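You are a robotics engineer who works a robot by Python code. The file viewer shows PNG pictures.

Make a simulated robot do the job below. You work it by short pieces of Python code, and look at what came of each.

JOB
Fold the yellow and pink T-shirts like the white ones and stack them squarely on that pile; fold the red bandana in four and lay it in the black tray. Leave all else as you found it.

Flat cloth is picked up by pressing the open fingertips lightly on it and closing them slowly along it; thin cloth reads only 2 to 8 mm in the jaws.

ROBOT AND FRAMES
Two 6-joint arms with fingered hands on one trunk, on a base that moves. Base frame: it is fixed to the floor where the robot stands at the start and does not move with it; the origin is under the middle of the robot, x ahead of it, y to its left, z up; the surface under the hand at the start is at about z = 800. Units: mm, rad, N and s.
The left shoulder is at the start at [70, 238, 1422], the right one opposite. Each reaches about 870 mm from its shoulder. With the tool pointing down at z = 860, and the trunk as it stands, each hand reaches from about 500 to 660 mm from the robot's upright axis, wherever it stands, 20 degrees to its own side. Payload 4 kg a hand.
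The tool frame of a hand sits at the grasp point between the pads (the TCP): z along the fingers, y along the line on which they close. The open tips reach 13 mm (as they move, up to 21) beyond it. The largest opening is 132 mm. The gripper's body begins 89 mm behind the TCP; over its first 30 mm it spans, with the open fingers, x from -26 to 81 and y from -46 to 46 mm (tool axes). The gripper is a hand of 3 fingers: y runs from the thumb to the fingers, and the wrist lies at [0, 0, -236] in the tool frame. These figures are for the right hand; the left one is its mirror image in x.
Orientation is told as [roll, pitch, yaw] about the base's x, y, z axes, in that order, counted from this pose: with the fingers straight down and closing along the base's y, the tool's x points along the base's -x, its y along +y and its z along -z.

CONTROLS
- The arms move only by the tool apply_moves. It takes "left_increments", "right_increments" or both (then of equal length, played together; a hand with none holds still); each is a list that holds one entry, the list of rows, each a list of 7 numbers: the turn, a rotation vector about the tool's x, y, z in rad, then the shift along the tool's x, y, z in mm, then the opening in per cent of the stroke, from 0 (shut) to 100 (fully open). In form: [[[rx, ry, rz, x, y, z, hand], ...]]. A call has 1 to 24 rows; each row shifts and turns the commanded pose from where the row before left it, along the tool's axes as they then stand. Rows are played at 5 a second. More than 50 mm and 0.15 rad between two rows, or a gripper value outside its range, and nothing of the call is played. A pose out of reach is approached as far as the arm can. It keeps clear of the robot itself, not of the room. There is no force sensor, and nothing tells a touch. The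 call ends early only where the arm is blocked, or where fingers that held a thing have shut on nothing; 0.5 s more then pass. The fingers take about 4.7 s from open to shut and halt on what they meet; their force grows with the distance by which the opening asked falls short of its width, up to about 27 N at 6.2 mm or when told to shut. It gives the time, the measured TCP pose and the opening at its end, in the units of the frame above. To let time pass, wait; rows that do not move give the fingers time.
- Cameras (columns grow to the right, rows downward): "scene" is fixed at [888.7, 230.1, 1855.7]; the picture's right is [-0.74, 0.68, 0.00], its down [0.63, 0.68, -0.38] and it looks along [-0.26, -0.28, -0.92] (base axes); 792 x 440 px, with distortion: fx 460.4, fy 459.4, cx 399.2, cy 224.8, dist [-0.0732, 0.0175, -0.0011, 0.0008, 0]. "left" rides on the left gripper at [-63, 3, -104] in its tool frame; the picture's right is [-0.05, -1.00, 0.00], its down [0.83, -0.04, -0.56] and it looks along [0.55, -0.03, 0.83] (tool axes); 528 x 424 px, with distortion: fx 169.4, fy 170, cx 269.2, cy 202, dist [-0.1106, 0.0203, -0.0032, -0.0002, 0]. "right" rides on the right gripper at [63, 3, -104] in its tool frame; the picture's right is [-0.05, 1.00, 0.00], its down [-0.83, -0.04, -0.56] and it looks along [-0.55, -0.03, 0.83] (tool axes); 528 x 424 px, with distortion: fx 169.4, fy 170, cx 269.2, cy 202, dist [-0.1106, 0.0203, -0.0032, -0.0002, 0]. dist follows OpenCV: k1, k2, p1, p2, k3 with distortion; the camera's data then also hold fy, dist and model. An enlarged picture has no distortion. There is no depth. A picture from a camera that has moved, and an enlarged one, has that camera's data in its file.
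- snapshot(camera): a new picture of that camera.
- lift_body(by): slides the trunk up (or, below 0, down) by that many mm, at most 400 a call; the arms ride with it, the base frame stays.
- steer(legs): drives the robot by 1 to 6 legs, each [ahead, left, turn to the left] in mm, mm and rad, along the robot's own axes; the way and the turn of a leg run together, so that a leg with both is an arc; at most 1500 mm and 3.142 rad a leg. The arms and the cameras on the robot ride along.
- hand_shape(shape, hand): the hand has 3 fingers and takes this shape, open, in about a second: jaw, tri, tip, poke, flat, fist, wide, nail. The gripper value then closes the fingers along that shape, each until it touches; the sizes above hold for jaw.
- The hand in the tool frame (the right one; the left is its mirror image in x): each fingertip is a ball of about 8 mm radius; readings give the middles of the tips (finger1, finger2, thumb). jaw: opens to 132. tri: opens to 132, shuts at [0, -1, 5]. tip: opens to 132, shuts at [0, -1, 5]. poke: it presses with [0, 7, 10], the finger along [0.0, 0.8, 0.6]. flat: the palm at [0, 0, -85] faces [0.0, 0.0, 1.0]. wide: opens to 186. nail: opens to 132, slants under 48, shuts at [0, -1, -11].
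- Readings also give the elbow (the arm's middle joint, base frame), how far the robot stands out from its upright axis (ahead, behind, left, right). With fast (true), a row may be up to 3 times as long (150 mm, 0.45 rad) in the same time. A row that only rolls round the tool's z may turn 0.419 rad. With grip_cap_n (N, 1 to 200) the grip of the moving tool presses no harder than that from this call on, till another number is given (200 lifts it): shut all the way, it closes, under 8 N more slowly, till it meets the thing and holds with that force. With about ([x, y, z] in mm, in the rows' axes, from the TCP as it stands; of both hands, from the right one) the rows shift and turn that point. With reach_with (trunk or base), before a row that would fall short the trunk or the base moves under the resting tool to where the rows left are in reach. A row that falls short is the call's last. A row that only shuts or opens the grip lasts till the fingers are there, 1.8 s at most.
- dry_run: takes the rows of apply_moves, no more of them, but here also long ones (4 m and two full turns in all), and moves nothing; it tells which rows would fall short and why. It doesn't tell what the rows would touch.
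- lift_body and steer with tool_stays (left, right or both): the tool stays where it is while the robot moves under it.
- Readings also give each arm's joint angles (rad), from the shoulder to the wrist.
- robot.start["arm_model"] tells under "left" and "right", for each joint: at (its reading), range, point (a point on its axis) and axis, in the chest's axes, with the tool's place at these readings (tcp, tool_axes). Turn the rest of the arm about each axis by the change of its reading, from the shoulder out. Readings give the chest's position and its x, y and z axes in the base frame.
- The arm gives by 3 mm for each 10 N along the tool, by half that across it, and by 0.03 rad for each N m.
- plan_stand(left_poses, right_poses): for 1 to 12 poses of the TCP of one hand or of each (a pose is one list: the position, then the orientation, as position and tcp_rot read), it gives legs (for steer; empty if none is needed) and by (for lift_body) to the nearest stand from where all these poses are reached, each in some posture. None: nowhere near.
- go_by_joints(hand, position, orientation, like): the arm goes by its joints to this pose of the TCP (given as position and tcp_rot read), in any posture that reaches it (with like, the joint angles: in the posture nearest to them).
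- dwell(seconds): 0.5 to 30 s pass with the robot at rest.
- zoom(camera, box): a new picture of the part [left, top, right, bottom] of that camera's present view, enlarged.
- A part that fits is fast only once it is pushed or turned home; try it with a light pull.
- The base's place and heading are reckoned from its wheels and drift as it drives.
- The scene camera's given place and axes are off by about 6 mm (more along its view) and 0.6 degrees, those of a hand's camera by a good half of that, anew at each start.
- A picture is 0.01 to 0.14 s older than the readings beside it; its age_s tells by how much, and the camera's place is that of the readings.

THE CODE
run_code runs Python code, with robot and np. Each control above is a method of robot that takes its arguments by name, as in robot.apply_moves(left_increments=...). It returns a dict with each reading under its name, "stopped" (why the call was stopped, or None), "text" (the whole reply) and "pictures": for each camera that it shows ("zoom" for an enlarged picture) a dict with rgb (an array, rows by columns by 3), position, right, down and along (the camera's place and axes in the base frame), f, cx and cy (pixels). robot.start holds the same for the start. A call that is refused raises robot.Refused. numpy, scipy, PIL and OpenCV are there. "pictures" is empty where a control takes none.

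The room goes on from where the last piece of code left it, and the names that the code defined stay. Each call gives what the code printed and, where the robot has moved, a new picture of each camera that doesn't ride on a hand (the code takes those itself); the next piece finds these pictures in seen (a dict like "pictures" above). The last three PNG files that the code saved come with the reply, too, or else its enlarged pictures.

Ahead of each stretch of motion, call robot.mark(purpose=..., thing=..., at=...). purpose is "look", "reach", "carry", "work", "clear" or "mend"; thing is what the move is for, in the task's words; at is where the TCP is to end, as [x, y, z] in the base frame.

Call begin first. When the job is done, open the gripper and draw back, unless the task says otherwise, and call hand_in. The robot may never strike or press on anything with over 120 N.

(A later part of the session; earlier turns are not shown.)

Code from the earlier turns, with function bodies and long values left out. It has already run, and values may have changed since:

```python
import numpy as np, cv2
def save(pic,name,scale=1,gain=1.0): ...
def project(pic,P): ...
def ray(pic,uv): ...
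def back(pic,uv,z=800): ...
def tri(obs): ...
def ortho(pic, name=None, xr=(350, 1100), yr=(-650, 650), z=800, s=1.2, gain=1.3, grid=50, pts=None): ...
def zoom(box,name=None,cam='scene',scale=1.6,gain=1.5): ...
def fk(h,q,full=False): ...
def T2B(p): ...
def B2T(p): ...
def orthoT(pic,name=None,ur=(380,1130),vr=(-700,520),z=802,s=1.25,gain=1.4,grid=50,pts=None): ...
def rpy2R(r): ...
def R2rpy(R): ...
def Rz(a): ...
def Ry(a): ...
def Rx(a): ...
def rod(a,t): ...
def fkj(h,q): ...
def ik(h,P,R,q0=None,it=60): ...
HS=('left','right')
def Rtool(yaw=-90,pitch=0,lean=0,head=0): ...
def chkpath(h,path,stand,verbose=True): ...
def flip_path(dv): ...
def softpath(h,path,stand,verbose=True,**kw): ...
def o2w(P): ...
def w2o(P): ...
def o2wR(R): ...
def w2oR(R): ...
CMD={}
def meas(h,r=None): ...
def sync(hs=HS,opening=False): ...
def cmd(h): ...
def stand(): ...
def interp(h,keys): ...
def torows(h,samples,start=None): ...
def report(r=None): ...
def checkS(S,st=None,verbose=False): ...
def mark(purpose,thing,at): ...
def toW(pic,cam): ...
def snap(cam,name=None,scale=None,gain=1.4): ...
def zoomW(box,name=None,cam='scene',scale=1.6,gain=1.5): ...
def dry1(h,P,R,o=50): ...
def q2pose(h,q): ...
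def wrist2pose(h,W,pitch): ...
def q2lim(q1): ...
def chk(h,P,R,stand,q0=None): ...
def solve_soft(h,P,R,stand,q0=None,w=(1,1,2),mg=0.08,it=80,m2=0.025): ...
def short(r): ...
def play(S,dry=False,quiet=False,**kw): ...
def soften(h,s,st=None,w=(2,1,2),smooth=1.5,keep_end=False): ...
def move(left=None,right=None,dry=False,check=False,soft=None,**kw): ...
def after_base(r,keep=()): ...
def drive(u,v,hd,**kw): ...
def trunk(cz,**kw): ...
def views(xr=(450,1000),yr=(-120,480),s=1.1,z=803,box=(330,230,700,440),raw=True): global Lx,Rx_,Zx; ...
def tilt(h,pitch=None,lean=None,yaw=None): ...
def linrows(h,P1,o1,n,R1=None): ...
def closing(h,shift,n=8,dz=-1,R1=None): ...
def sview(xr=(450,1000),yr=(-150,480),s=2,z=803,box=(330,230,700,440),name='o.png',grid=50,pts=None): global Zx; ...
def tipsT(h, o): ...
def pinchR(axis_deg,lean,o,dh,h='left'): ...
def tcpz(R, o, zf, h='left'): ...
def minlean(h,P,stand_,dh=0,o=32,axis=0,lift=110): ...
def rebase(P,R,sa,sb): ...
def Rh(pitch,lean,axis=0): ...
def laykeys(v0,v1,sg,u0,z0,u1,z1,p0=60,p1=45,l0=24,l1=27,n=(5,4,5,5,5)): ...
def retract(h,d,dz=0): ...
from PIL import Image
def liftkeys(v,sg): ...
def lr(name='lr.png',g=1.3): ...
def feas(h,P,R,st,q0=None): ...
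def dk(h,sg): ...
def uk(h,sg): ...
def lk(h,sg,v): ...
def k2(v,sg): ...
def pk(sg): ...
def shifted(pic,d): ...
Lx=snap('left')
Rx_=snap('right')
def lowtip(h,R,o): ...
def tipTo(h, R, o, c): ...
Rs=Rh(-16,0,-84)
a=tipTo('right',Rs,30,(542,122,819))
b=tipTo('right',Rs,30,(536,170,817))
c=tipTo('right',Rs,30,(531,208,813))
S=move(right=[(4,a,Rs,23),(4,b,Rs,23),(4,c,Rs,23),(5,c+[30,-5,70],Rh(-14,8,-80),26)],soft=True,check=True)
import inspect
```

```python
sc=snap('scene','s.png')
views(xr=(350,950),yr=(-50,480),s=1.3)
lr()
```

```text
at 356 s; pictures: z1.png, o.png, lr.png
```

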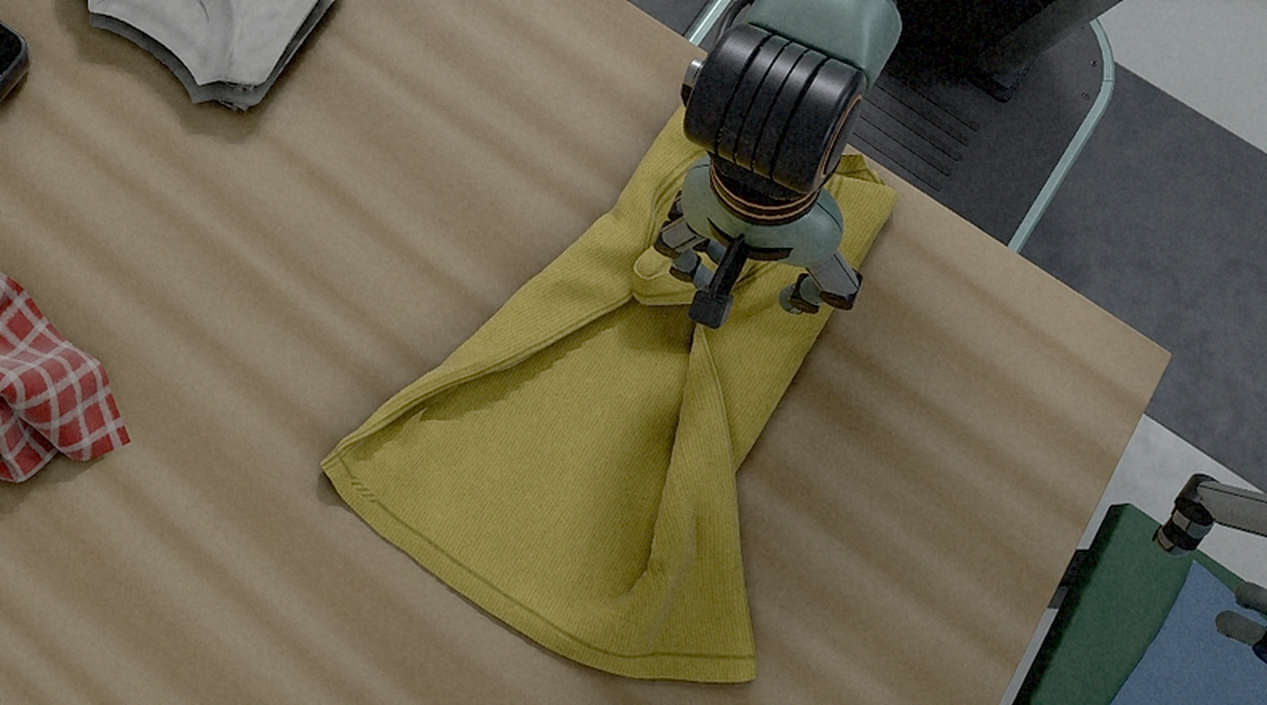

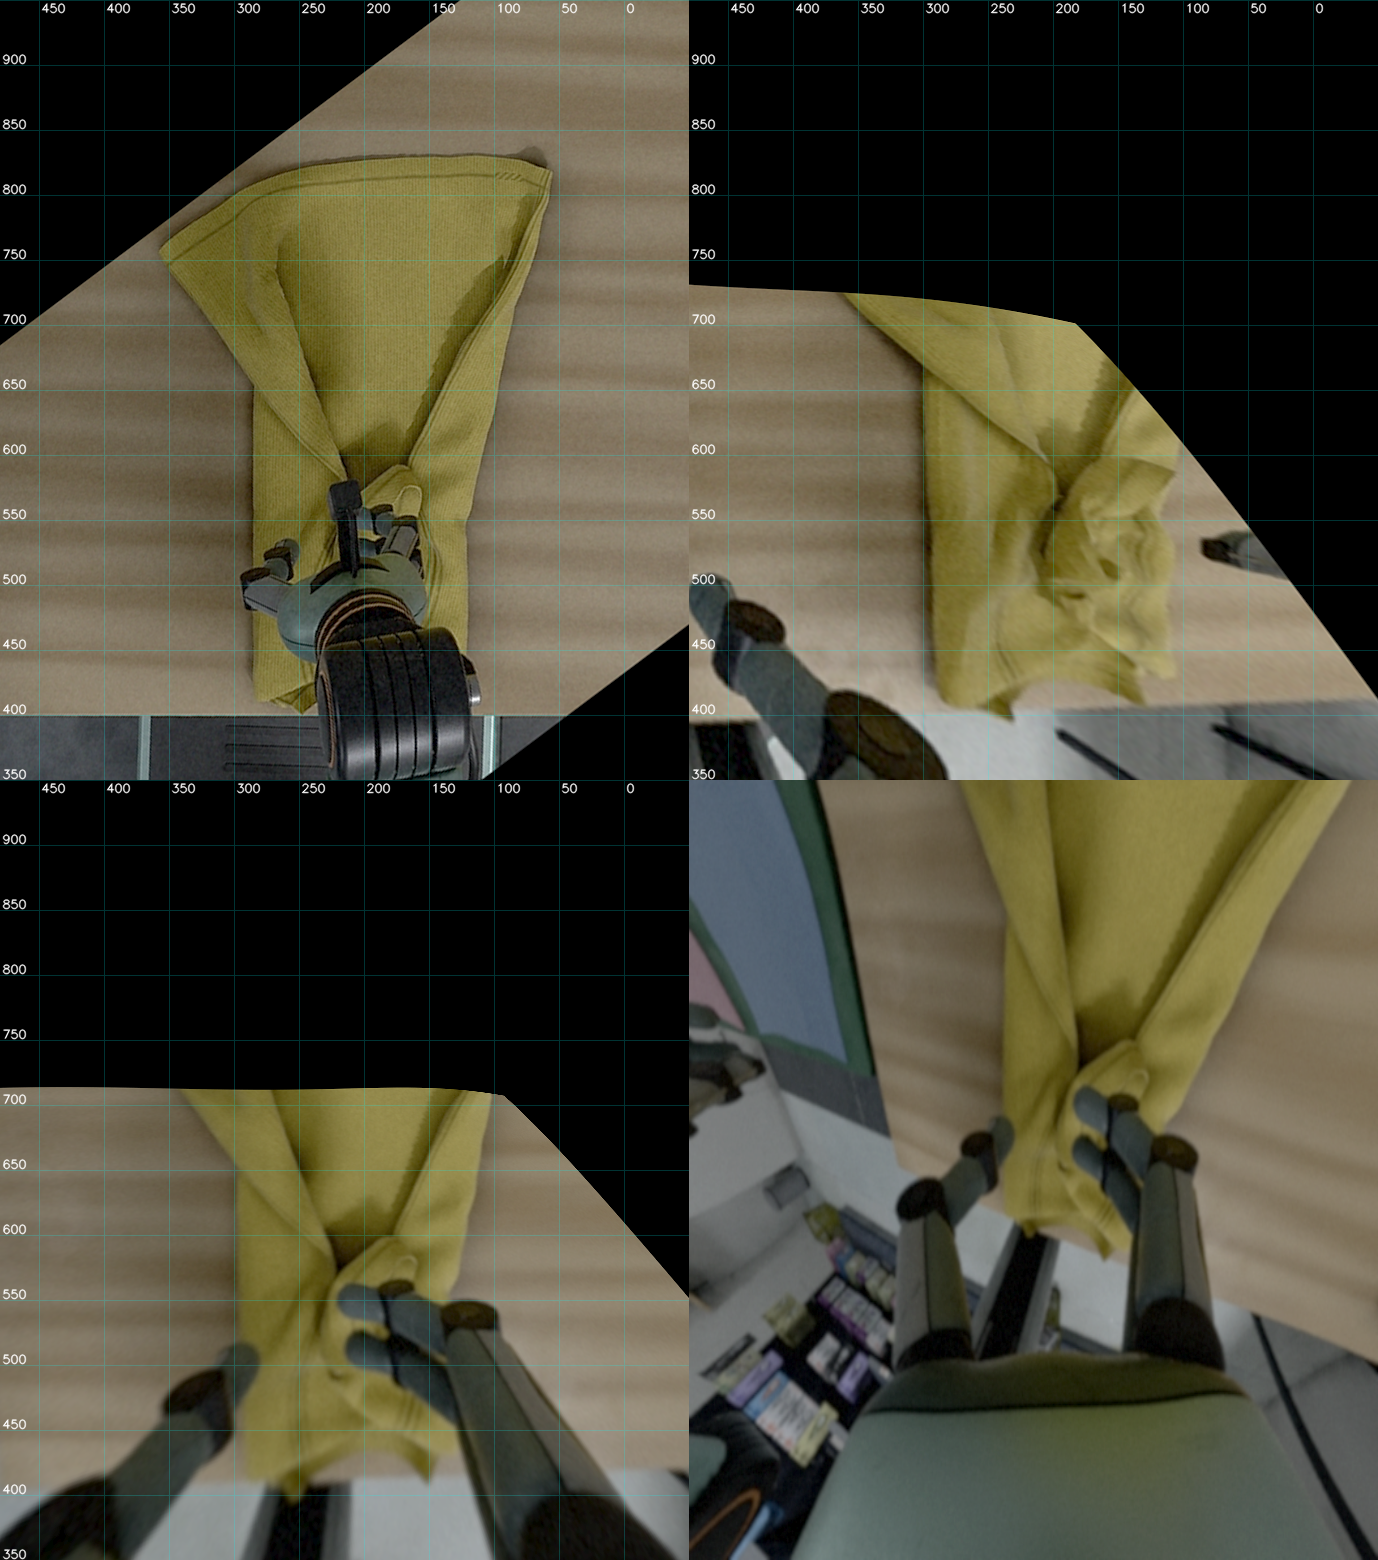

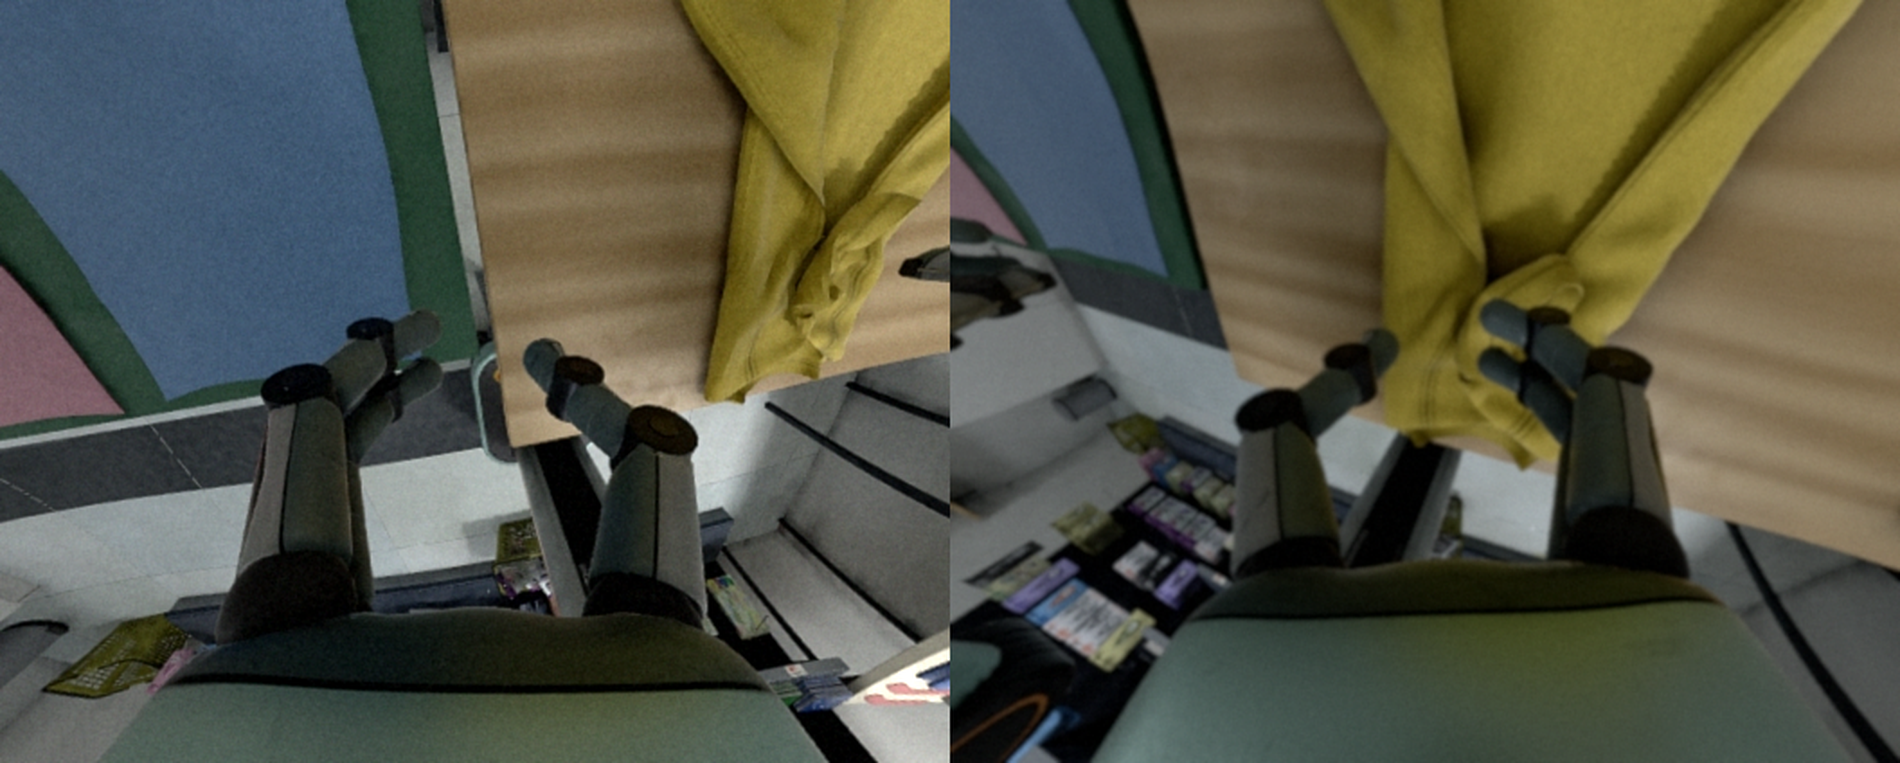

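```python
mark('reach','yellow T-shirt hem corners',(730,390,930))
drive(192,202,0)
views(xr=(550,950),yr=(0,440),s=1.6)
lr()
```

```text
l [721.4 394.  930.1] err [0. 0. 0.] rot [0. 0. 0.] open 31.6 tips [[-12.3, 25.2, 5.7], [12.1, 24.8, 6.2], [-0.1, -26.1, 4.6]]
r [732.9  98.7 902.9] err [0. 0. 0.] rot [0. 0. 0.] open 32.7 tips [[12.6, 24.2, 4.8], [-12.1, 25.1, 5.8], [-0.8, -26.8, 3.8]]
stand [ 195.   201.5    0.2 1401.9] t 358.0 stopped None
at 358 s; pictures: scene, z1.png, o.png, lr.png
```

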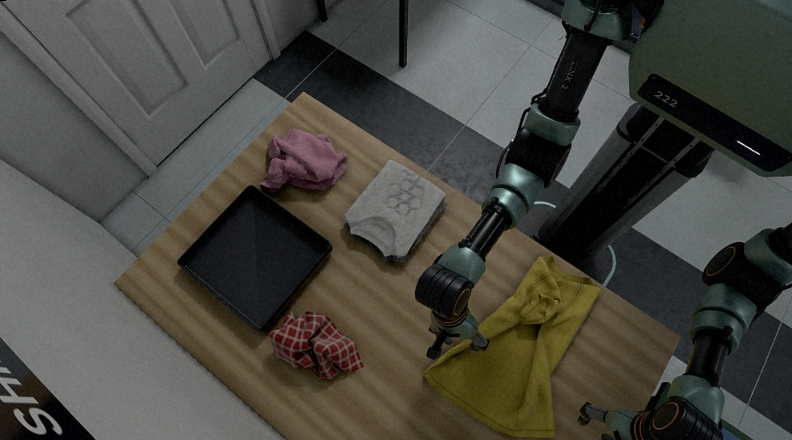

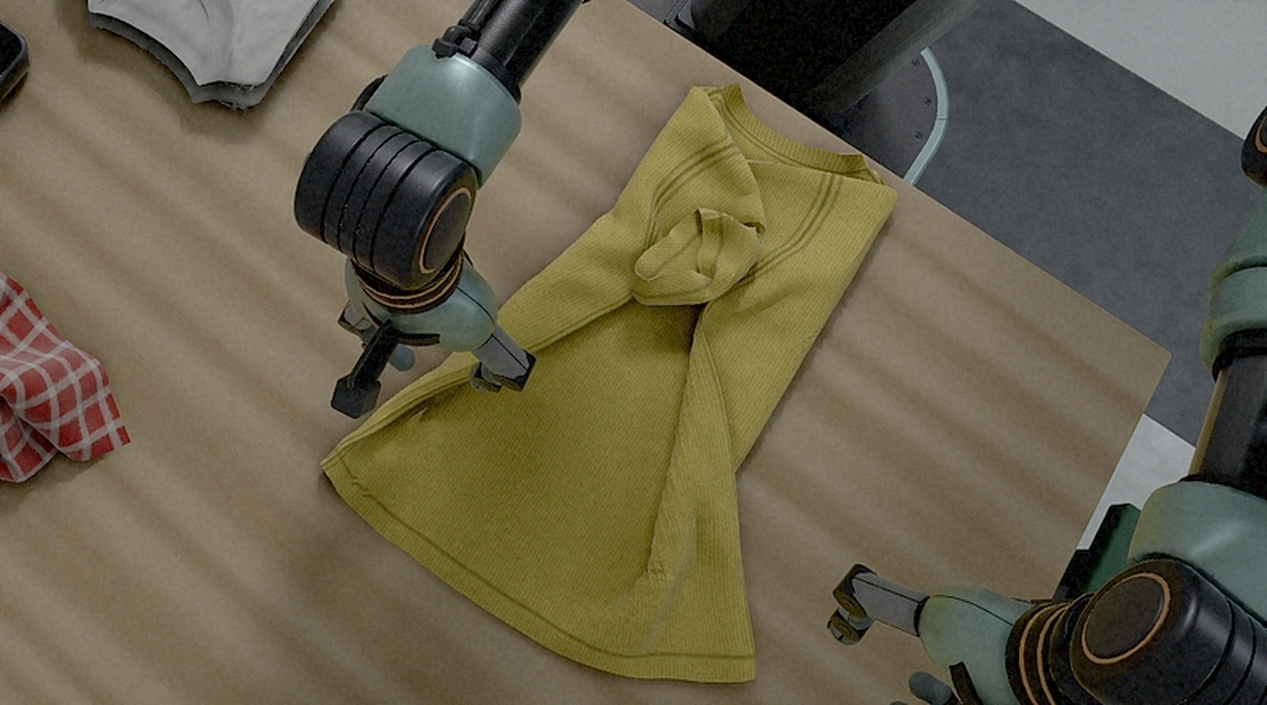

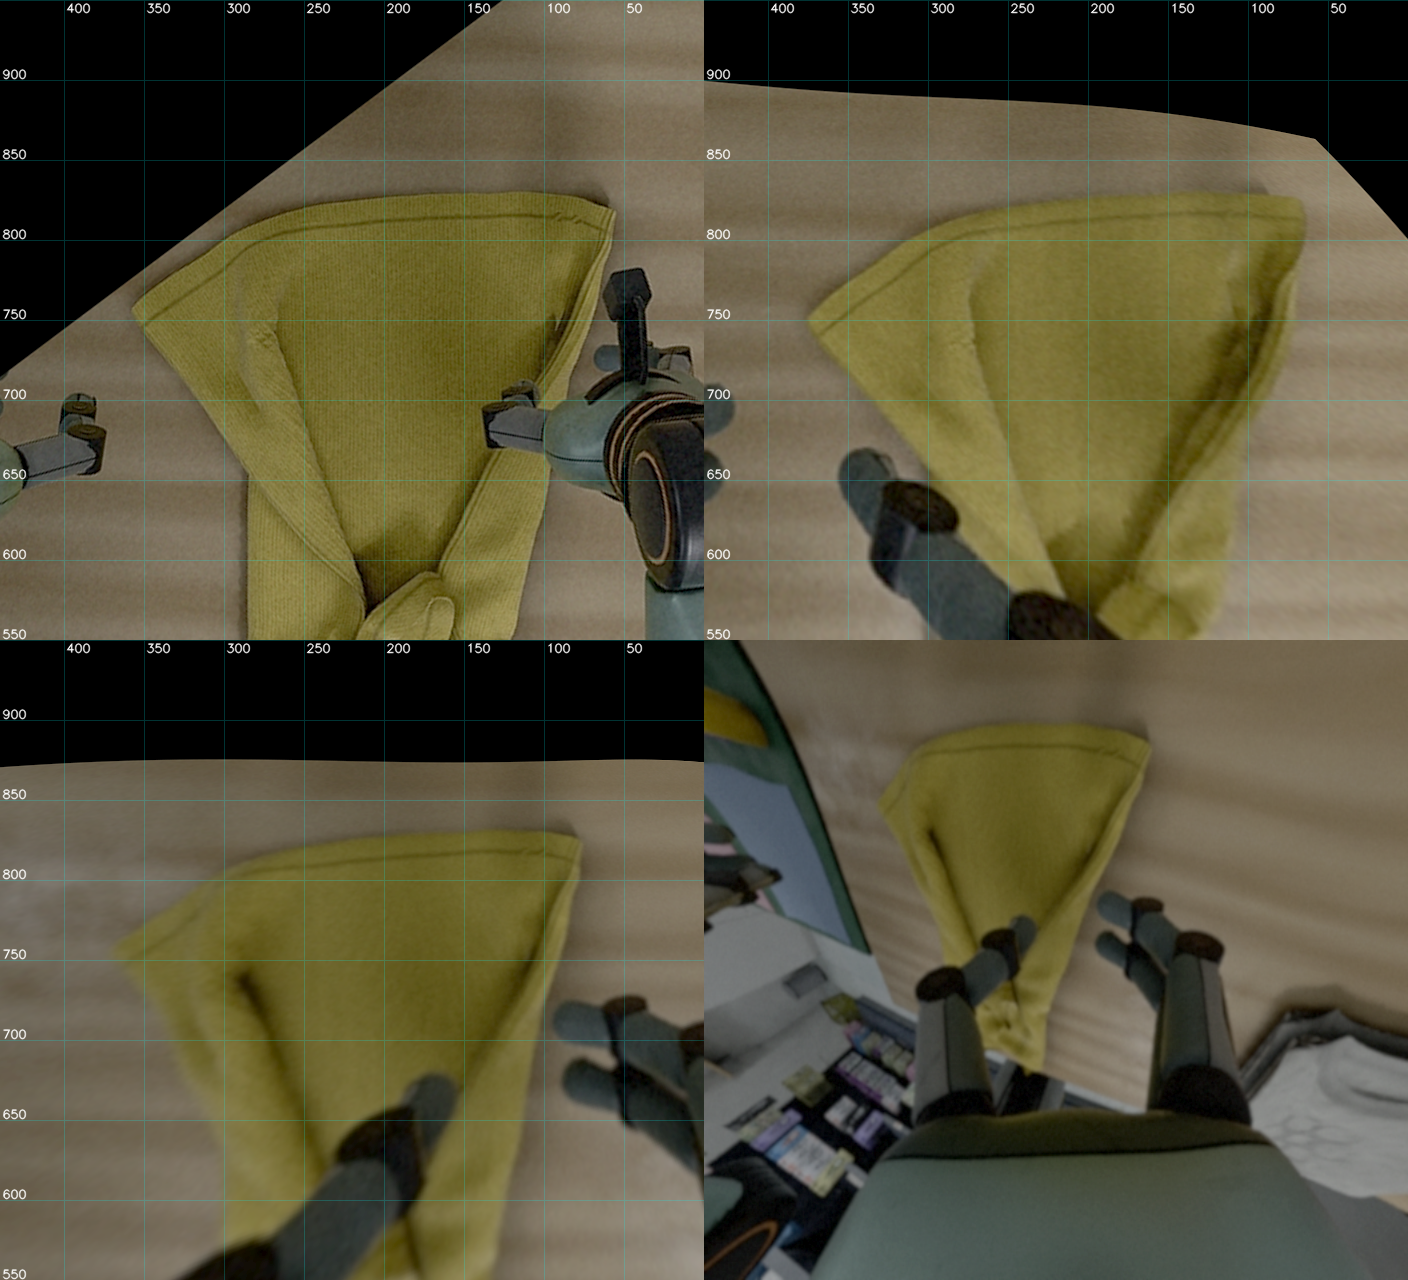

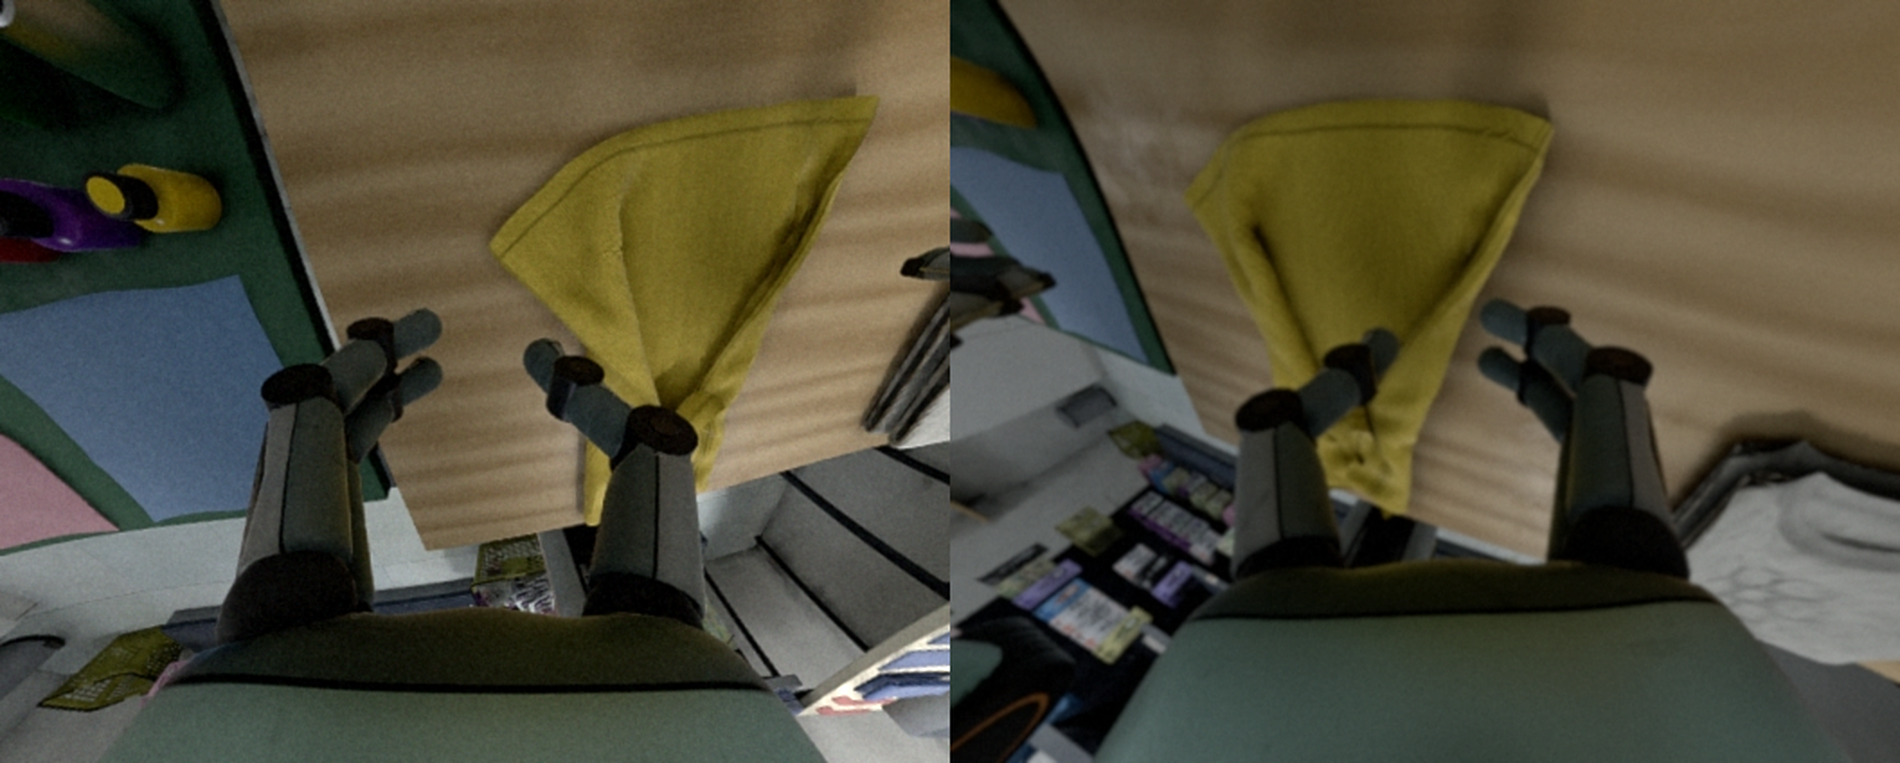

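```python
print(tri([(Lx,(272.2,135)),(Rx_,(130.6,108.9))]))
print(tri([(Lx,(488.3,53.3)),(Rx_,(335,69.4))]))
ZL=zoomW((250,40,500,240),'zl.png','left'); ZR=zoomW((120,40,370,240),'zr.png','right')
print(ZL['rgb'].shape)
```

```text
(array([753.45, 373.92, 798.02]), [array([-0.4, -2.1]), array([0.4, 1.8])])
(array([823.97,  76.72, 809.54]), [array([-0.,  0.]), array([ 0., -0.])])
(425, 528, 3)
at 358 s; pictures: zl.png, zr.png
```

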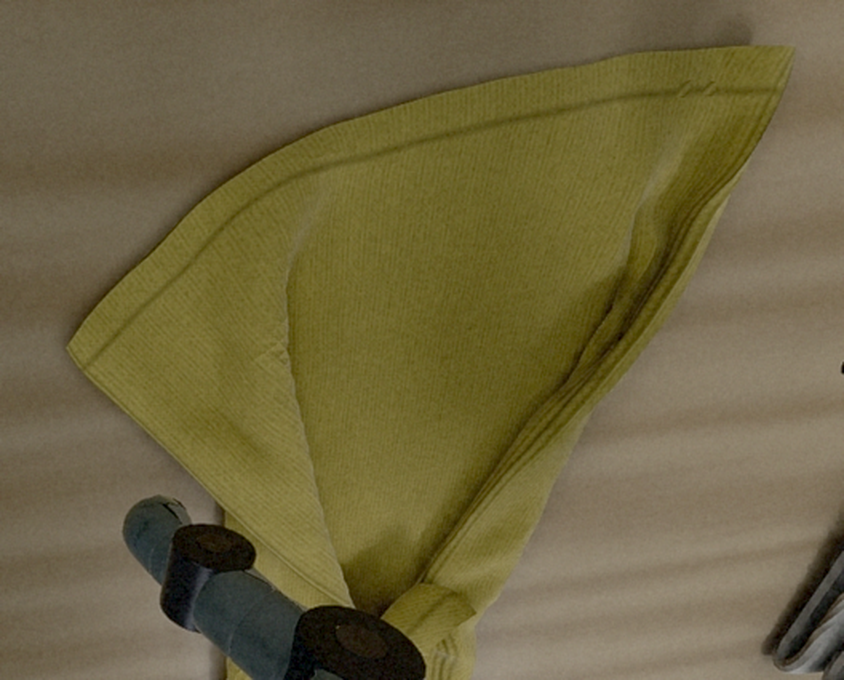

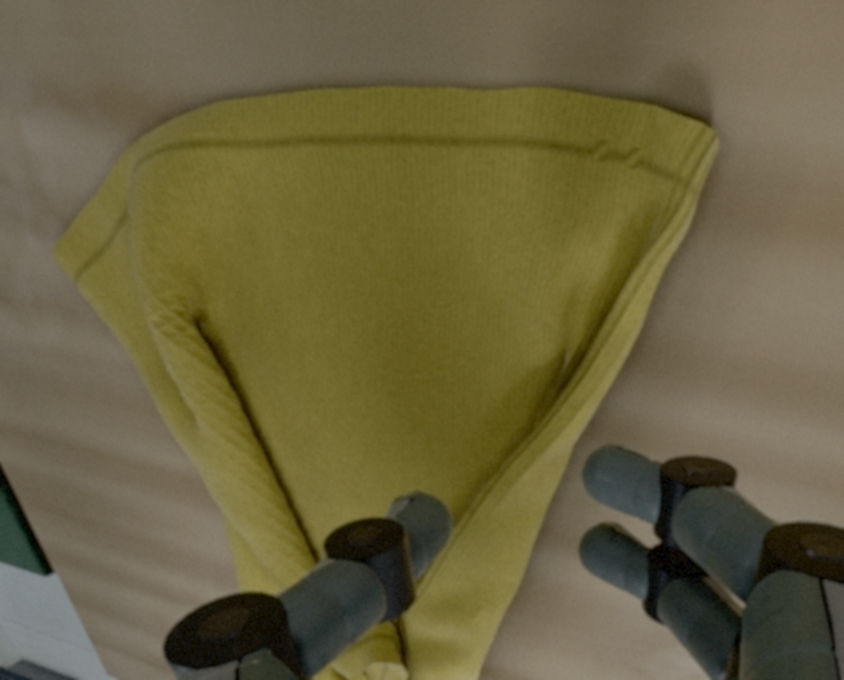

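```python
def curve3d(pa,ca,pb,cb,sa=1.6,sb=1.6,zr=(795,900)):
    cb=np.array(cb,float)/sb; tt=np.linspace(0,len(cb)-1,400); C=np.stack([np.interp(tt,np.arange(len(cb)),cb[:,i]) for i in (0,1)],1)
    out=[]
    for uv in np.array(ca,float)/sa:
        best=None
        for z in np.arange(zr[0],zr[1],0.5):
            P=back(pa,[uv],z)[0]; d=np.linalg.norm(C-project(pb,P),axis=1).min()
            if best is None or d<best[0]: best=(d,P)
        out.append(best[1]); print(np.round(best[1]),round(best[0],1))
    return np.array(out)
print('right seam')
curve3d(ZL,[(793,48),(775,110),(735,180),(690,235),(650,305),(600,375),(520,455),(430,565)],ZR,[(718,135),(700,195),(675,240),(640,295),(600,355),(560,412),(480,492),(420,580)])
print('left seam')
curve3d(ZL,[(67,348),(100,385),(150,435),(215,500)],ZR,[(53,250),(78,283),(125,345),(165,415),(200,470),(235,530)])
print(tri([(ZL,np.array((280,355))/1.6),(ZR,np.array((175,320))/1.6)]))
print(tri([(ZL,np.array((67,348))/1.6),(ZR,np.array((53,250))/1.6)]))
print(tri([(ZL,np.array((697,88))/1.6),(ZR,np.array((617,153))/1.6)]))
```

```text
right seam
[824.  76. 810.] 1.3
[804.  79. 814.] 0.1
[781.  87. 816.] 0.4
[762.  96. 814.] 0.6
[735. 108. 818.] 0.1
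[707. 127. 824.] 0.5
[669. 148. 817.] 0.5
[600. 172. 806.] 22.2
left seam
[748. 375. 795.] 0.1
[729. 361. 795.] 0.2
[702. 338. 800.] 0.2
[664. 306. 808.] 0.2
(array([738.39, 283.65, 820.15]), [array([-0.4, -4.3]), array([0.5, 4.4])])
(array([752.27, 375.44, 798.96]), [array([-1. , -5.8]), array([1.6, 5.9])])
(array([816.56, 105.35, 804.02]), [array([ 0.7, -1.6]), array([-0.3,  2. ])])
at 358 s; pictures: none, as the robot has not moved
```

```python
st=stand()
for ax in (20,30,38,50):
    print('L',ax,minlean('left',(733,338,805),st,0,38,ax))
for ax in (-40,-50,-60,-70,-80,-95):
    print('R',ax,minlean('right',(792,86,805),st,0,38,ax))
for p in (0,-4,-8,-12):
    print(p,[feas('right',(792,86,805),Rh(p,l,-90),st) for l in (0,5,10,15,20)])
print('end L',[(l,feas('left',(765,230,828),Rh(0,-l,5),st)) for l in (20,25,30,35,40)])
print('end R',[(p,feas('right',(808,168,826),Rh(-p,10,-75),st)) for p in (20,25,30,35,40)])
```

```text
L 20 10
L 30 12
L 38 16
L 50 24
R -40 4
R -50 4
R -60 4
R -70 4
R -80 6
R -95 99
0 [np.False_, np.False_, np.False_, np.False_, np.False_]
-4 [np.False_, np.False_, np.False_, np.False_, np.False_]
-8 [np.False_, np.False_, np.False_, np.False_, np.False_]
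-12 [np.False_, np.False_, np.False_, np.False_, np.False_]
end L [(20, np.False_), (25, np.True_), (30, np.True_), (35, np.True_), (40, np.True_)]
end R [(20, np.False_), (25, np.False_), (30, np.False_), (35, np.False_), (40, np.False_)]
at 358 s; pictures: none, as the robot has not moved
```

```python
for ax in (-40,-50,-60,-70):
    for p in (0,-10,-20,-30):
        print(ax,p,[l for l in (5,10,15,20,25,30,35,40) if feas('right',(808,168,826),Rh(p,l,ax),st)],[l for l in (5,10,15,20,25,30,35,40) if feas('right',(800,125,858),Rh(p,l,ax),st)])
print([ (ax,[l for l in (20,25,30,35,40) if feas('left',(755,290,875),Rh(0,-l,ax),st)]) for ax in (10,20,30)])
```

```text
-40 0 [] [30, 35, 40]
-40 -10 [25, 30, 35, 40] [10, 15, 20, 25, 30, 35, 40]
-40 -20 [] [25, 30, 35, 40]
-40 -30 [] []
-50 0 [] [40]
-50 -10 [20, 25, 30, 35, 40] [10, 15, 20, 25, 30, 35, 40]
-50 -20 [30, 35, 40] [15, 20, 25, 30, 35, 40]
-50 -30 [] [40]
-60 0 [] []
-60 -10 [15] [5, 10, 15, 20, 25, 30, 35, 40]
-60 -20 [25, 30, 35, 40] [10, 15, 20, 25, 30, 35, 40]
-60 -30 [30, 40] [25, 30, 35, 40]
-70 0 [] []
-70 -10 [] [5, 10]
-70 -20 [20, 25] [10, 15, 20, 25, 30, 35, 40]
-70 -30 [25, 30, 35, 40] [20, 25, 30, 35, 40]
[(10, [20, 25, 30, 35, 40]), (20, [25, 30, 35, 40]), (30, [30, 35, 40])]
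at 358 s; pictures: none, as the robot has not moved
```

```python
def handpts(h,o):
    y=o/2+8.2; k=min(76,38+o*0.33); sx=1 if h=='right' else -1; pts=[]
    for x,sg in ((12,1),(-12,1),(0,-1)):
        for (yy,zz,r) in ((y,5,8),((y+k)/2-4,-12,9),(k-8,-28,11),(k,-48,12),((k+34)/2,-70,12),(34,-90,12)):
            pts.append((x,sg*yy,zz,r))
    for x in (-5,5):
        for yy in (-22,0,22): pts.append((x,yy,-110,26))
    for zz in (-140,-170,-200): pts.append((0,0,zz,42))
    pts.append((0,0,-236,62))
    pts+= [(sx*66,3,-106,18),(sx*42,3,-112,12)]
    return np.array(pts,float)
def handW(h,P,R,o):
    q=handpts(h,o); return np.array(P)+q[:,:3]@R.T,q[:,3]
def gap(S):
    n=max(len(s) for s in S.values()); g=[]
    for i in range(n):
        W=[]
        for h in HS:
            if h in S: P,R,o=S[h][min(i,len(S[h])-1)]
            else: P,R=cmd(h); o=CMD[h][2]
            W.append(handW(h,P,R,max(o*1.32,6)))
        d=np.linalg.norm(W[0][0][:,None]-W[1][0][None],axis=2)-W[0][1][:,None]-W[1][1][None]
        g.append(d.min())
    return np.round(g).astype(int).tolist()
def lowest(S):
    return {h:np.round([ (lambda W:(W[0][:,2]-W[1]).min())(handW(h,P,R,max(o*1.32,6))) for P,R,o in s]).astype(int).tolist() for h,s in S.items()}
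RL,pl=pinchR(36,-17,38,3.0*0,'left'); RR,pr=pinchR(-78,8,38,0,'right')
print(pl,pr,(tipsT('left',38)@RL.T).round(1),(tipsT('right',38)@RR.T).round(1))
PL=np.array([732,337,tcpz(RL,38,801)]); PR=np.array([790,87,tcpz(RR,38,801.5,'right')])
print(PL,PR)
for o in (6,26):
    print(gap({'left':[(np.array([765,230,828]),Rh(0,-32,8),o/1.32)],'right':[(np.array([808,168,826]),Rh(-16,25,-52),o/1.32)]}))
S=move(left=[(7,PL+[0,3,45],RL,38/1.32),(4,PL,RL,None)],right=[(7,PR+[0,0,40],RR,38/1.32),(4,PR,RR,None)],check=True)
print(gap(S))
tl=PL+tipsT('left',38)@RL.T; tr=PR+tipsT('right',38)@RR.T
a=ortho(Lx,None,xr=(650,880),yr=(230,430),z=803,s=3,gain=1.5,pts=tl); b=ortho(Rx_,None,xr=(650,880),yr=(0,200),z=808,s=3,gain=1.5,pts=tr)
Image.fromarray(np.hstack([a,b])).save('o.png')
```

```text
5.1447497439347405 3.2895619176364534 [[ 16.7  24.4  -5.9]
 [ 29.6   5.5   1.1]
 [-21.5 -16.9  -5.9]] [[ 18.  -24.1  -1.8]
 [ -5.2 -29.3  -5.1]
 [ -5.2  27.   -5.1]]
[732.   337.   814.91] [790.    87.   814.65]
[28]
[19]
left rows 11 max step 15.5 0.163 max dq 0.16 margin (np.float64(0.02), 7, [0.21, -0.14, 0.0, 1.37, 0.05, -1.33, 0.62])
right rows 11 max step 13.8 0.074 max dq 0.09 margin (np.float64(-0.04), 6, [0.53, -0.24, 0.0, 0.92, -0.26, -1.33, 1.52])
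[193, 187, 183, 181, 173, 161, 156, 155, 154, 153, 153]
at 358 s; pictures: o.png
```

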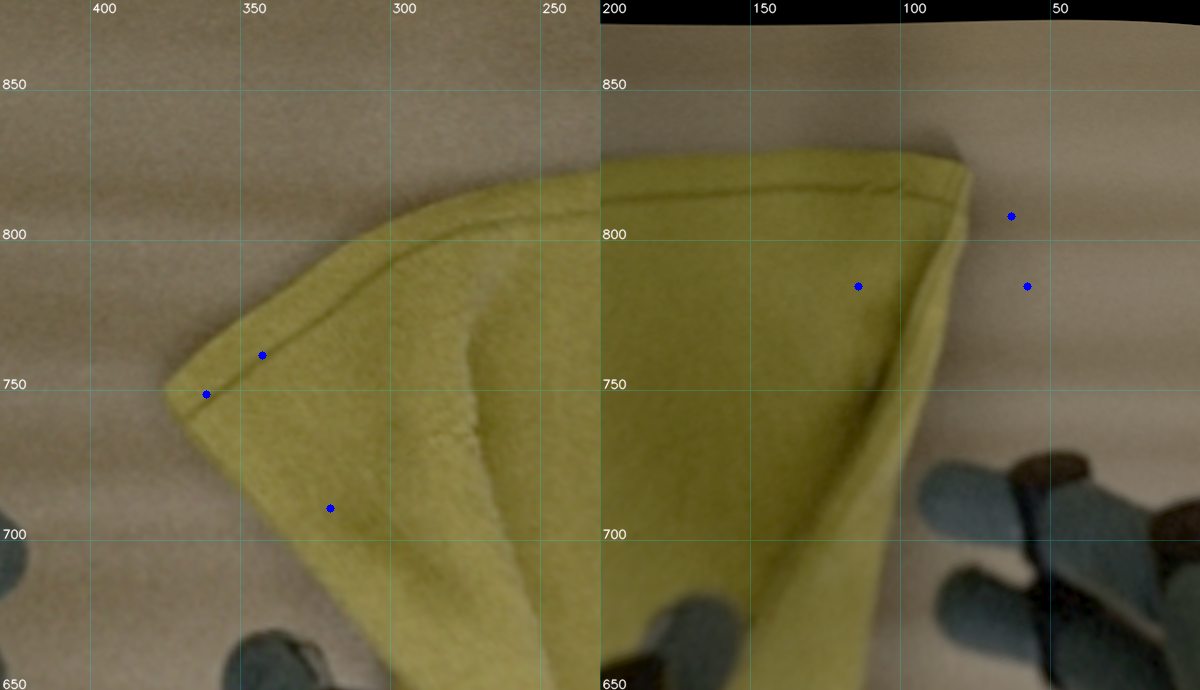

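```python
RR,pr=pinchR(-74,9,38,-3,'right'); PR=np.array([793,87,tcpz(RR,38,803,'right')]); print(pr,PR,(PR+tipsT('right',38)@RR.T).round(1))
mark('reach','yellow T-shirt hem corners',PL)
S=move(left=[(8,PL+[0,4,40],Rh(3,-17,38),38/1.32),(4,PL,RL,None)],right=[(7,PR+[-4,0,38],Rh(-5,9,-75),38/1.32),(5,PR,RR,None)],soft=True,check=True)
print(lowest(S))
play(S)
Lx=snap('left');Rx_=snap('right');lr()
```

```text
0.3743292548937031 [793.    87.   814.74] [[812.7  64.3 811.8]
 [789.9  57.8 808. ]
 [785.9 113.8 811. ]]
left rows 12 max step 14.1 0.13 max dq 0.13 margin (np.float64(0.03), 7, [0.22, -0.13, 0.0, 1.38, 0.08, -1.38, 0.66])
right rows 12 max step 13.7 0.043 max dq 0.07 margin (np.float64(0.03), 0, [0.41, -0.14, 0.0, 1.25, 0.17, -1.64, 1.46])
{'left': [908, 901, 892, 882, 871, 861, 850, 840, 829, 817, 806, 800], 'right': [878, 873, 866, 858, 850, 843, 836, 828, 819, 811, 804, 800]}
l [731.8 336.9 817.5] err [-0.2 -0.1  2.6] rot [-0. -0.  0.] open 35.4 tips [[-12.6, 26.2, 5.6], [11.9, 27.3, 6.0], [0.2, -27.5, 4.1]]
r [793.   87.1 816.4] err [0.  0.1 1.7] rot [ 0.   -0.01 -0.01] open 36.2 tips [[12.5, 26.7, 5.9], [-12.1, 26.4, 4.3], [0.1, -28.2, 3.7]]
stand [ 194.9  201.5    0.2 1402.2] t 360.9 stopped None
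at 361 s; pictures: scene, lr.png
```

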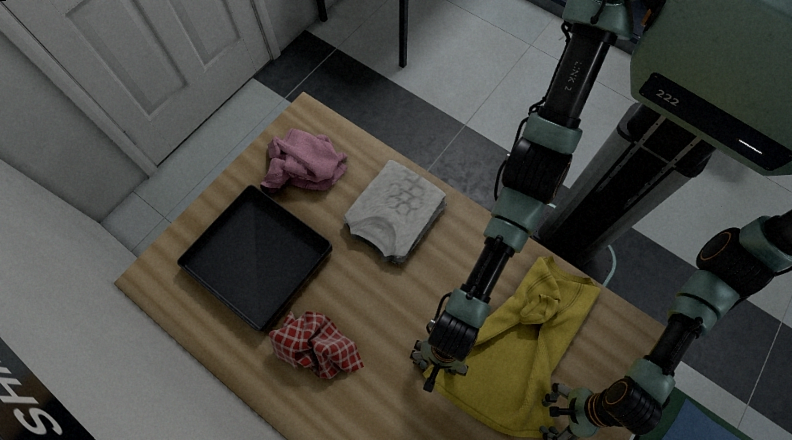

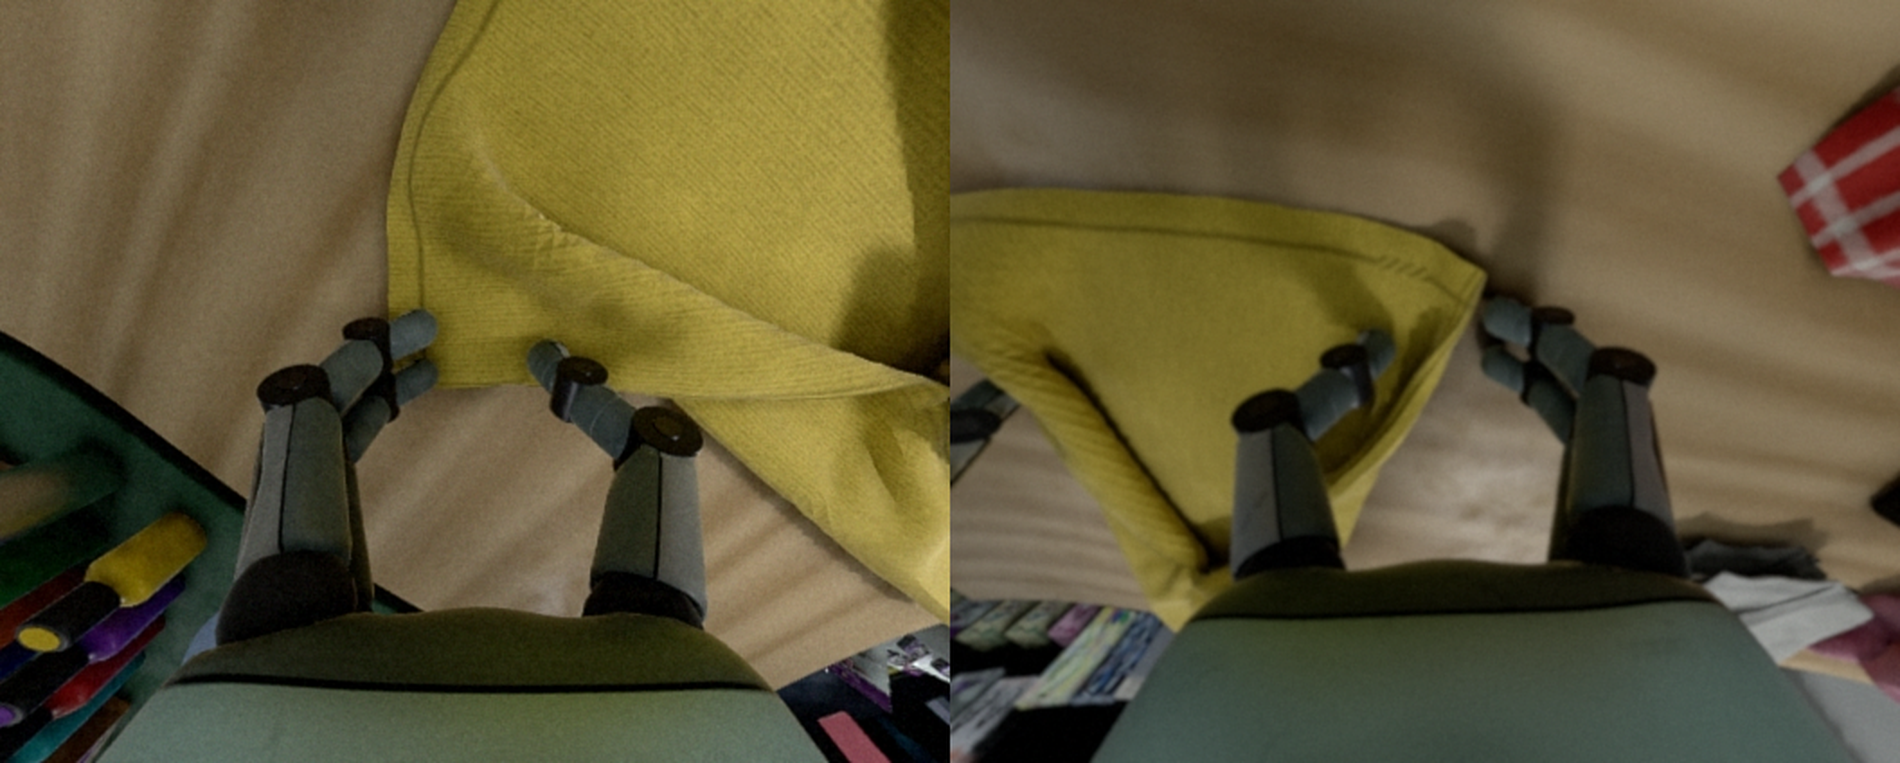

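```python
mark('work','yellow T-shirt hem corners',PL)
play({'left':closing('left',(-9,-6.5),9,dz=-1.0),'right':closing('right',(-1,4),9,dz=-0.5)})
Lx=snap('left');Rx_=snap('right');lr()
```

```text
l [723.8 331.  815.7] err [0.8 0.5 1.8] rot [ 0. -0.  0.] open 6.5 tips [[-11.8, 5.0, 3.0], [12.5, 6.2, 3.1], [0.1, -5.6, -1.2]]
r [792.   91.7 815.1] err [0.  0.7 0.9] rot [ 0. -0. -0.] open 2.4 tips [[10.9, 5.7, 3.6], [-12.2, 6.9, 4.3], [0.0, -5.2, 1.6]]
stand [ 194.9  201.5    0.2 1402. ] t 363.7 stopped None
at 364 s; pictures: scene, lr.png
```

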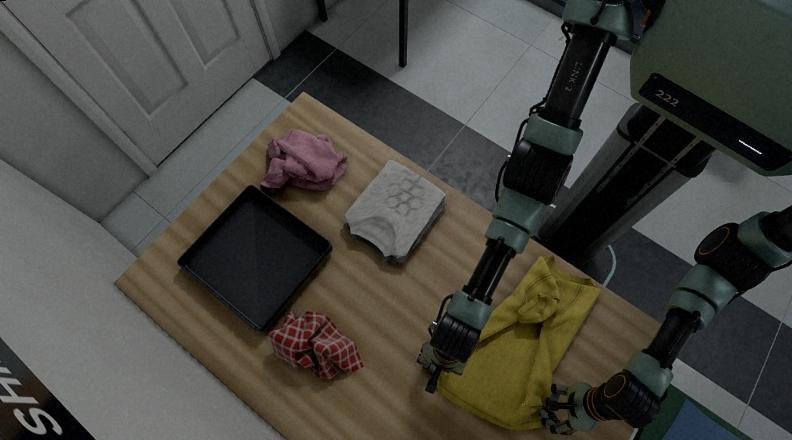

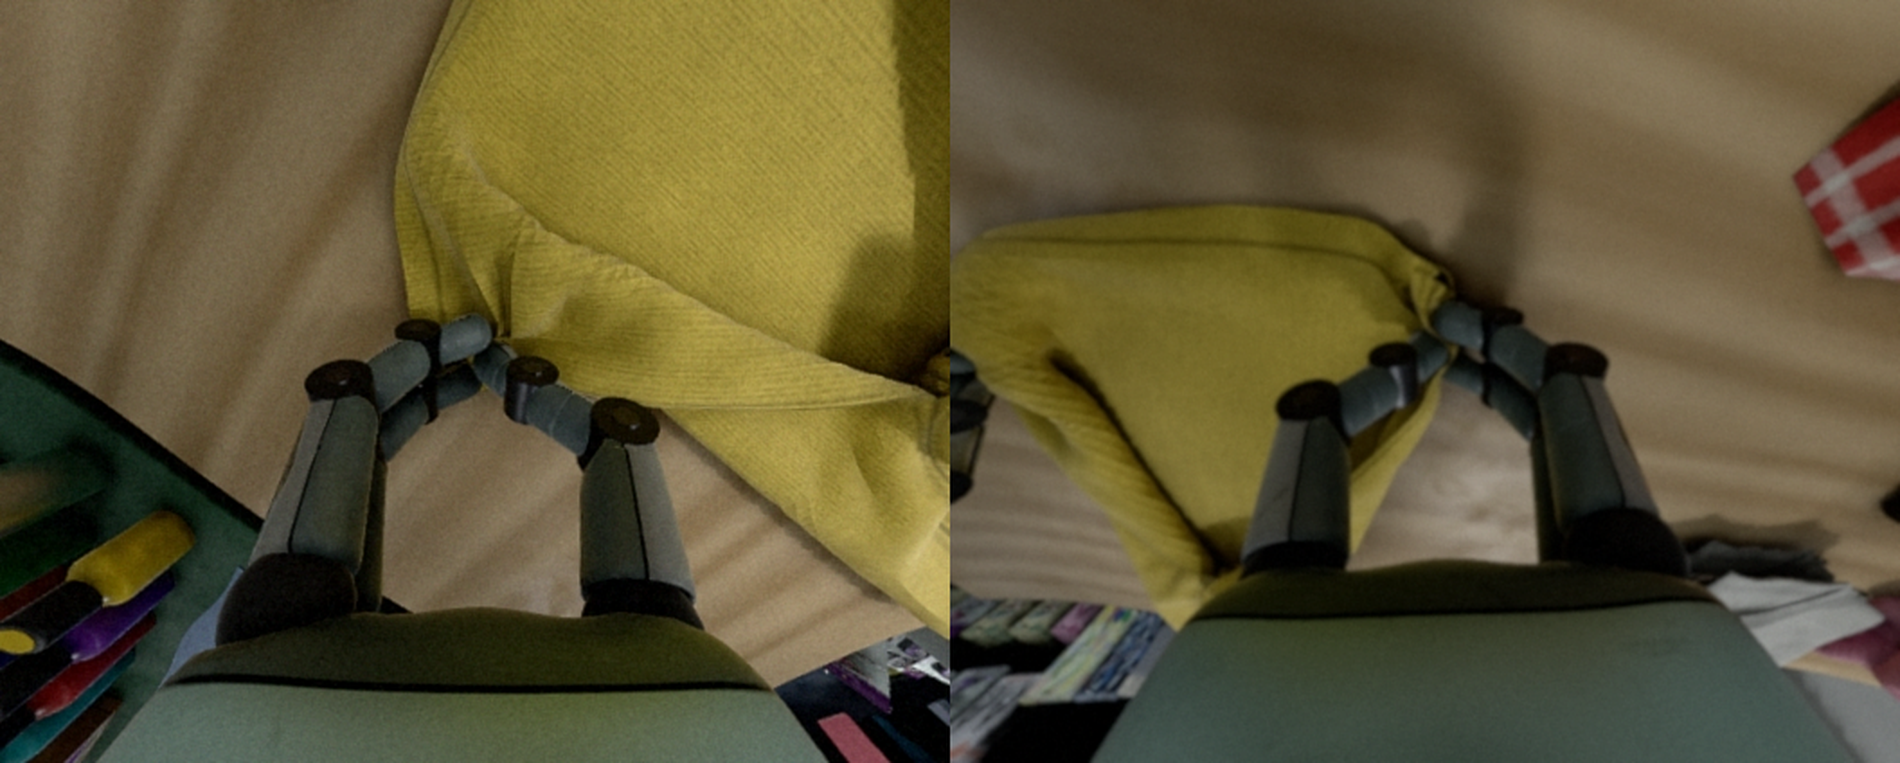

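```python
mark('work','yellow T-shirt hem corners',(765,230,828))
S=move(left=[(4,(730,330,852),Rh(3,-22,30),0),(5,(750,298,882),Rh(0,-28,18),0)],right=[(4,(795,98,838),Rh(-8,12,-70),0),(5,(800,122,856),Rh(-13,18,-60),0)],soft=True,check=True)
print(gap(S)); play(S)
views(xr=(550,950),yr=(0,440),s=1.6); lr()
```

```text
left rows 9 max step 12.3 0.059 max dq 0.04 margin (np.float64(0.03), 0, [0.19, -0.13, 0.0, 1.3, 0.1, -1.24, 0.58])
right rows 9 max step 7.5 0.053 max dq 0.07 margin (np.float64(0.03), 0, [0.62, -0.19, 0.0, 0.66, -0.11, -1.18, 1.43])
[157, 163, 168, 173, 172, 166, 152, 139, 132]
l [749.6 298.4 882.2] err [-0.4  0.4  0.2] rot [-0.    0.    0.01] open 4.9 tips [[-11.9, 3.8, 2.7], [12.5, 6.2, 3.1], [0.0, -5.1, 0.6]]
r [799.3 122.1 855.7] err [-0.7  0.1 -0.3] rot [ 0.  0. -0.] open 0.0 tips [[10.9, 5.7, 3.6], [-11.9, 6.6, 5.5], [0.0, -5.2, 1.6]]
stand [ 194.9  201.5    0.2 1401.9] t 366.0 stopped None
at 366 s; pictures: scene, z1.png, o.png, lr.png
```

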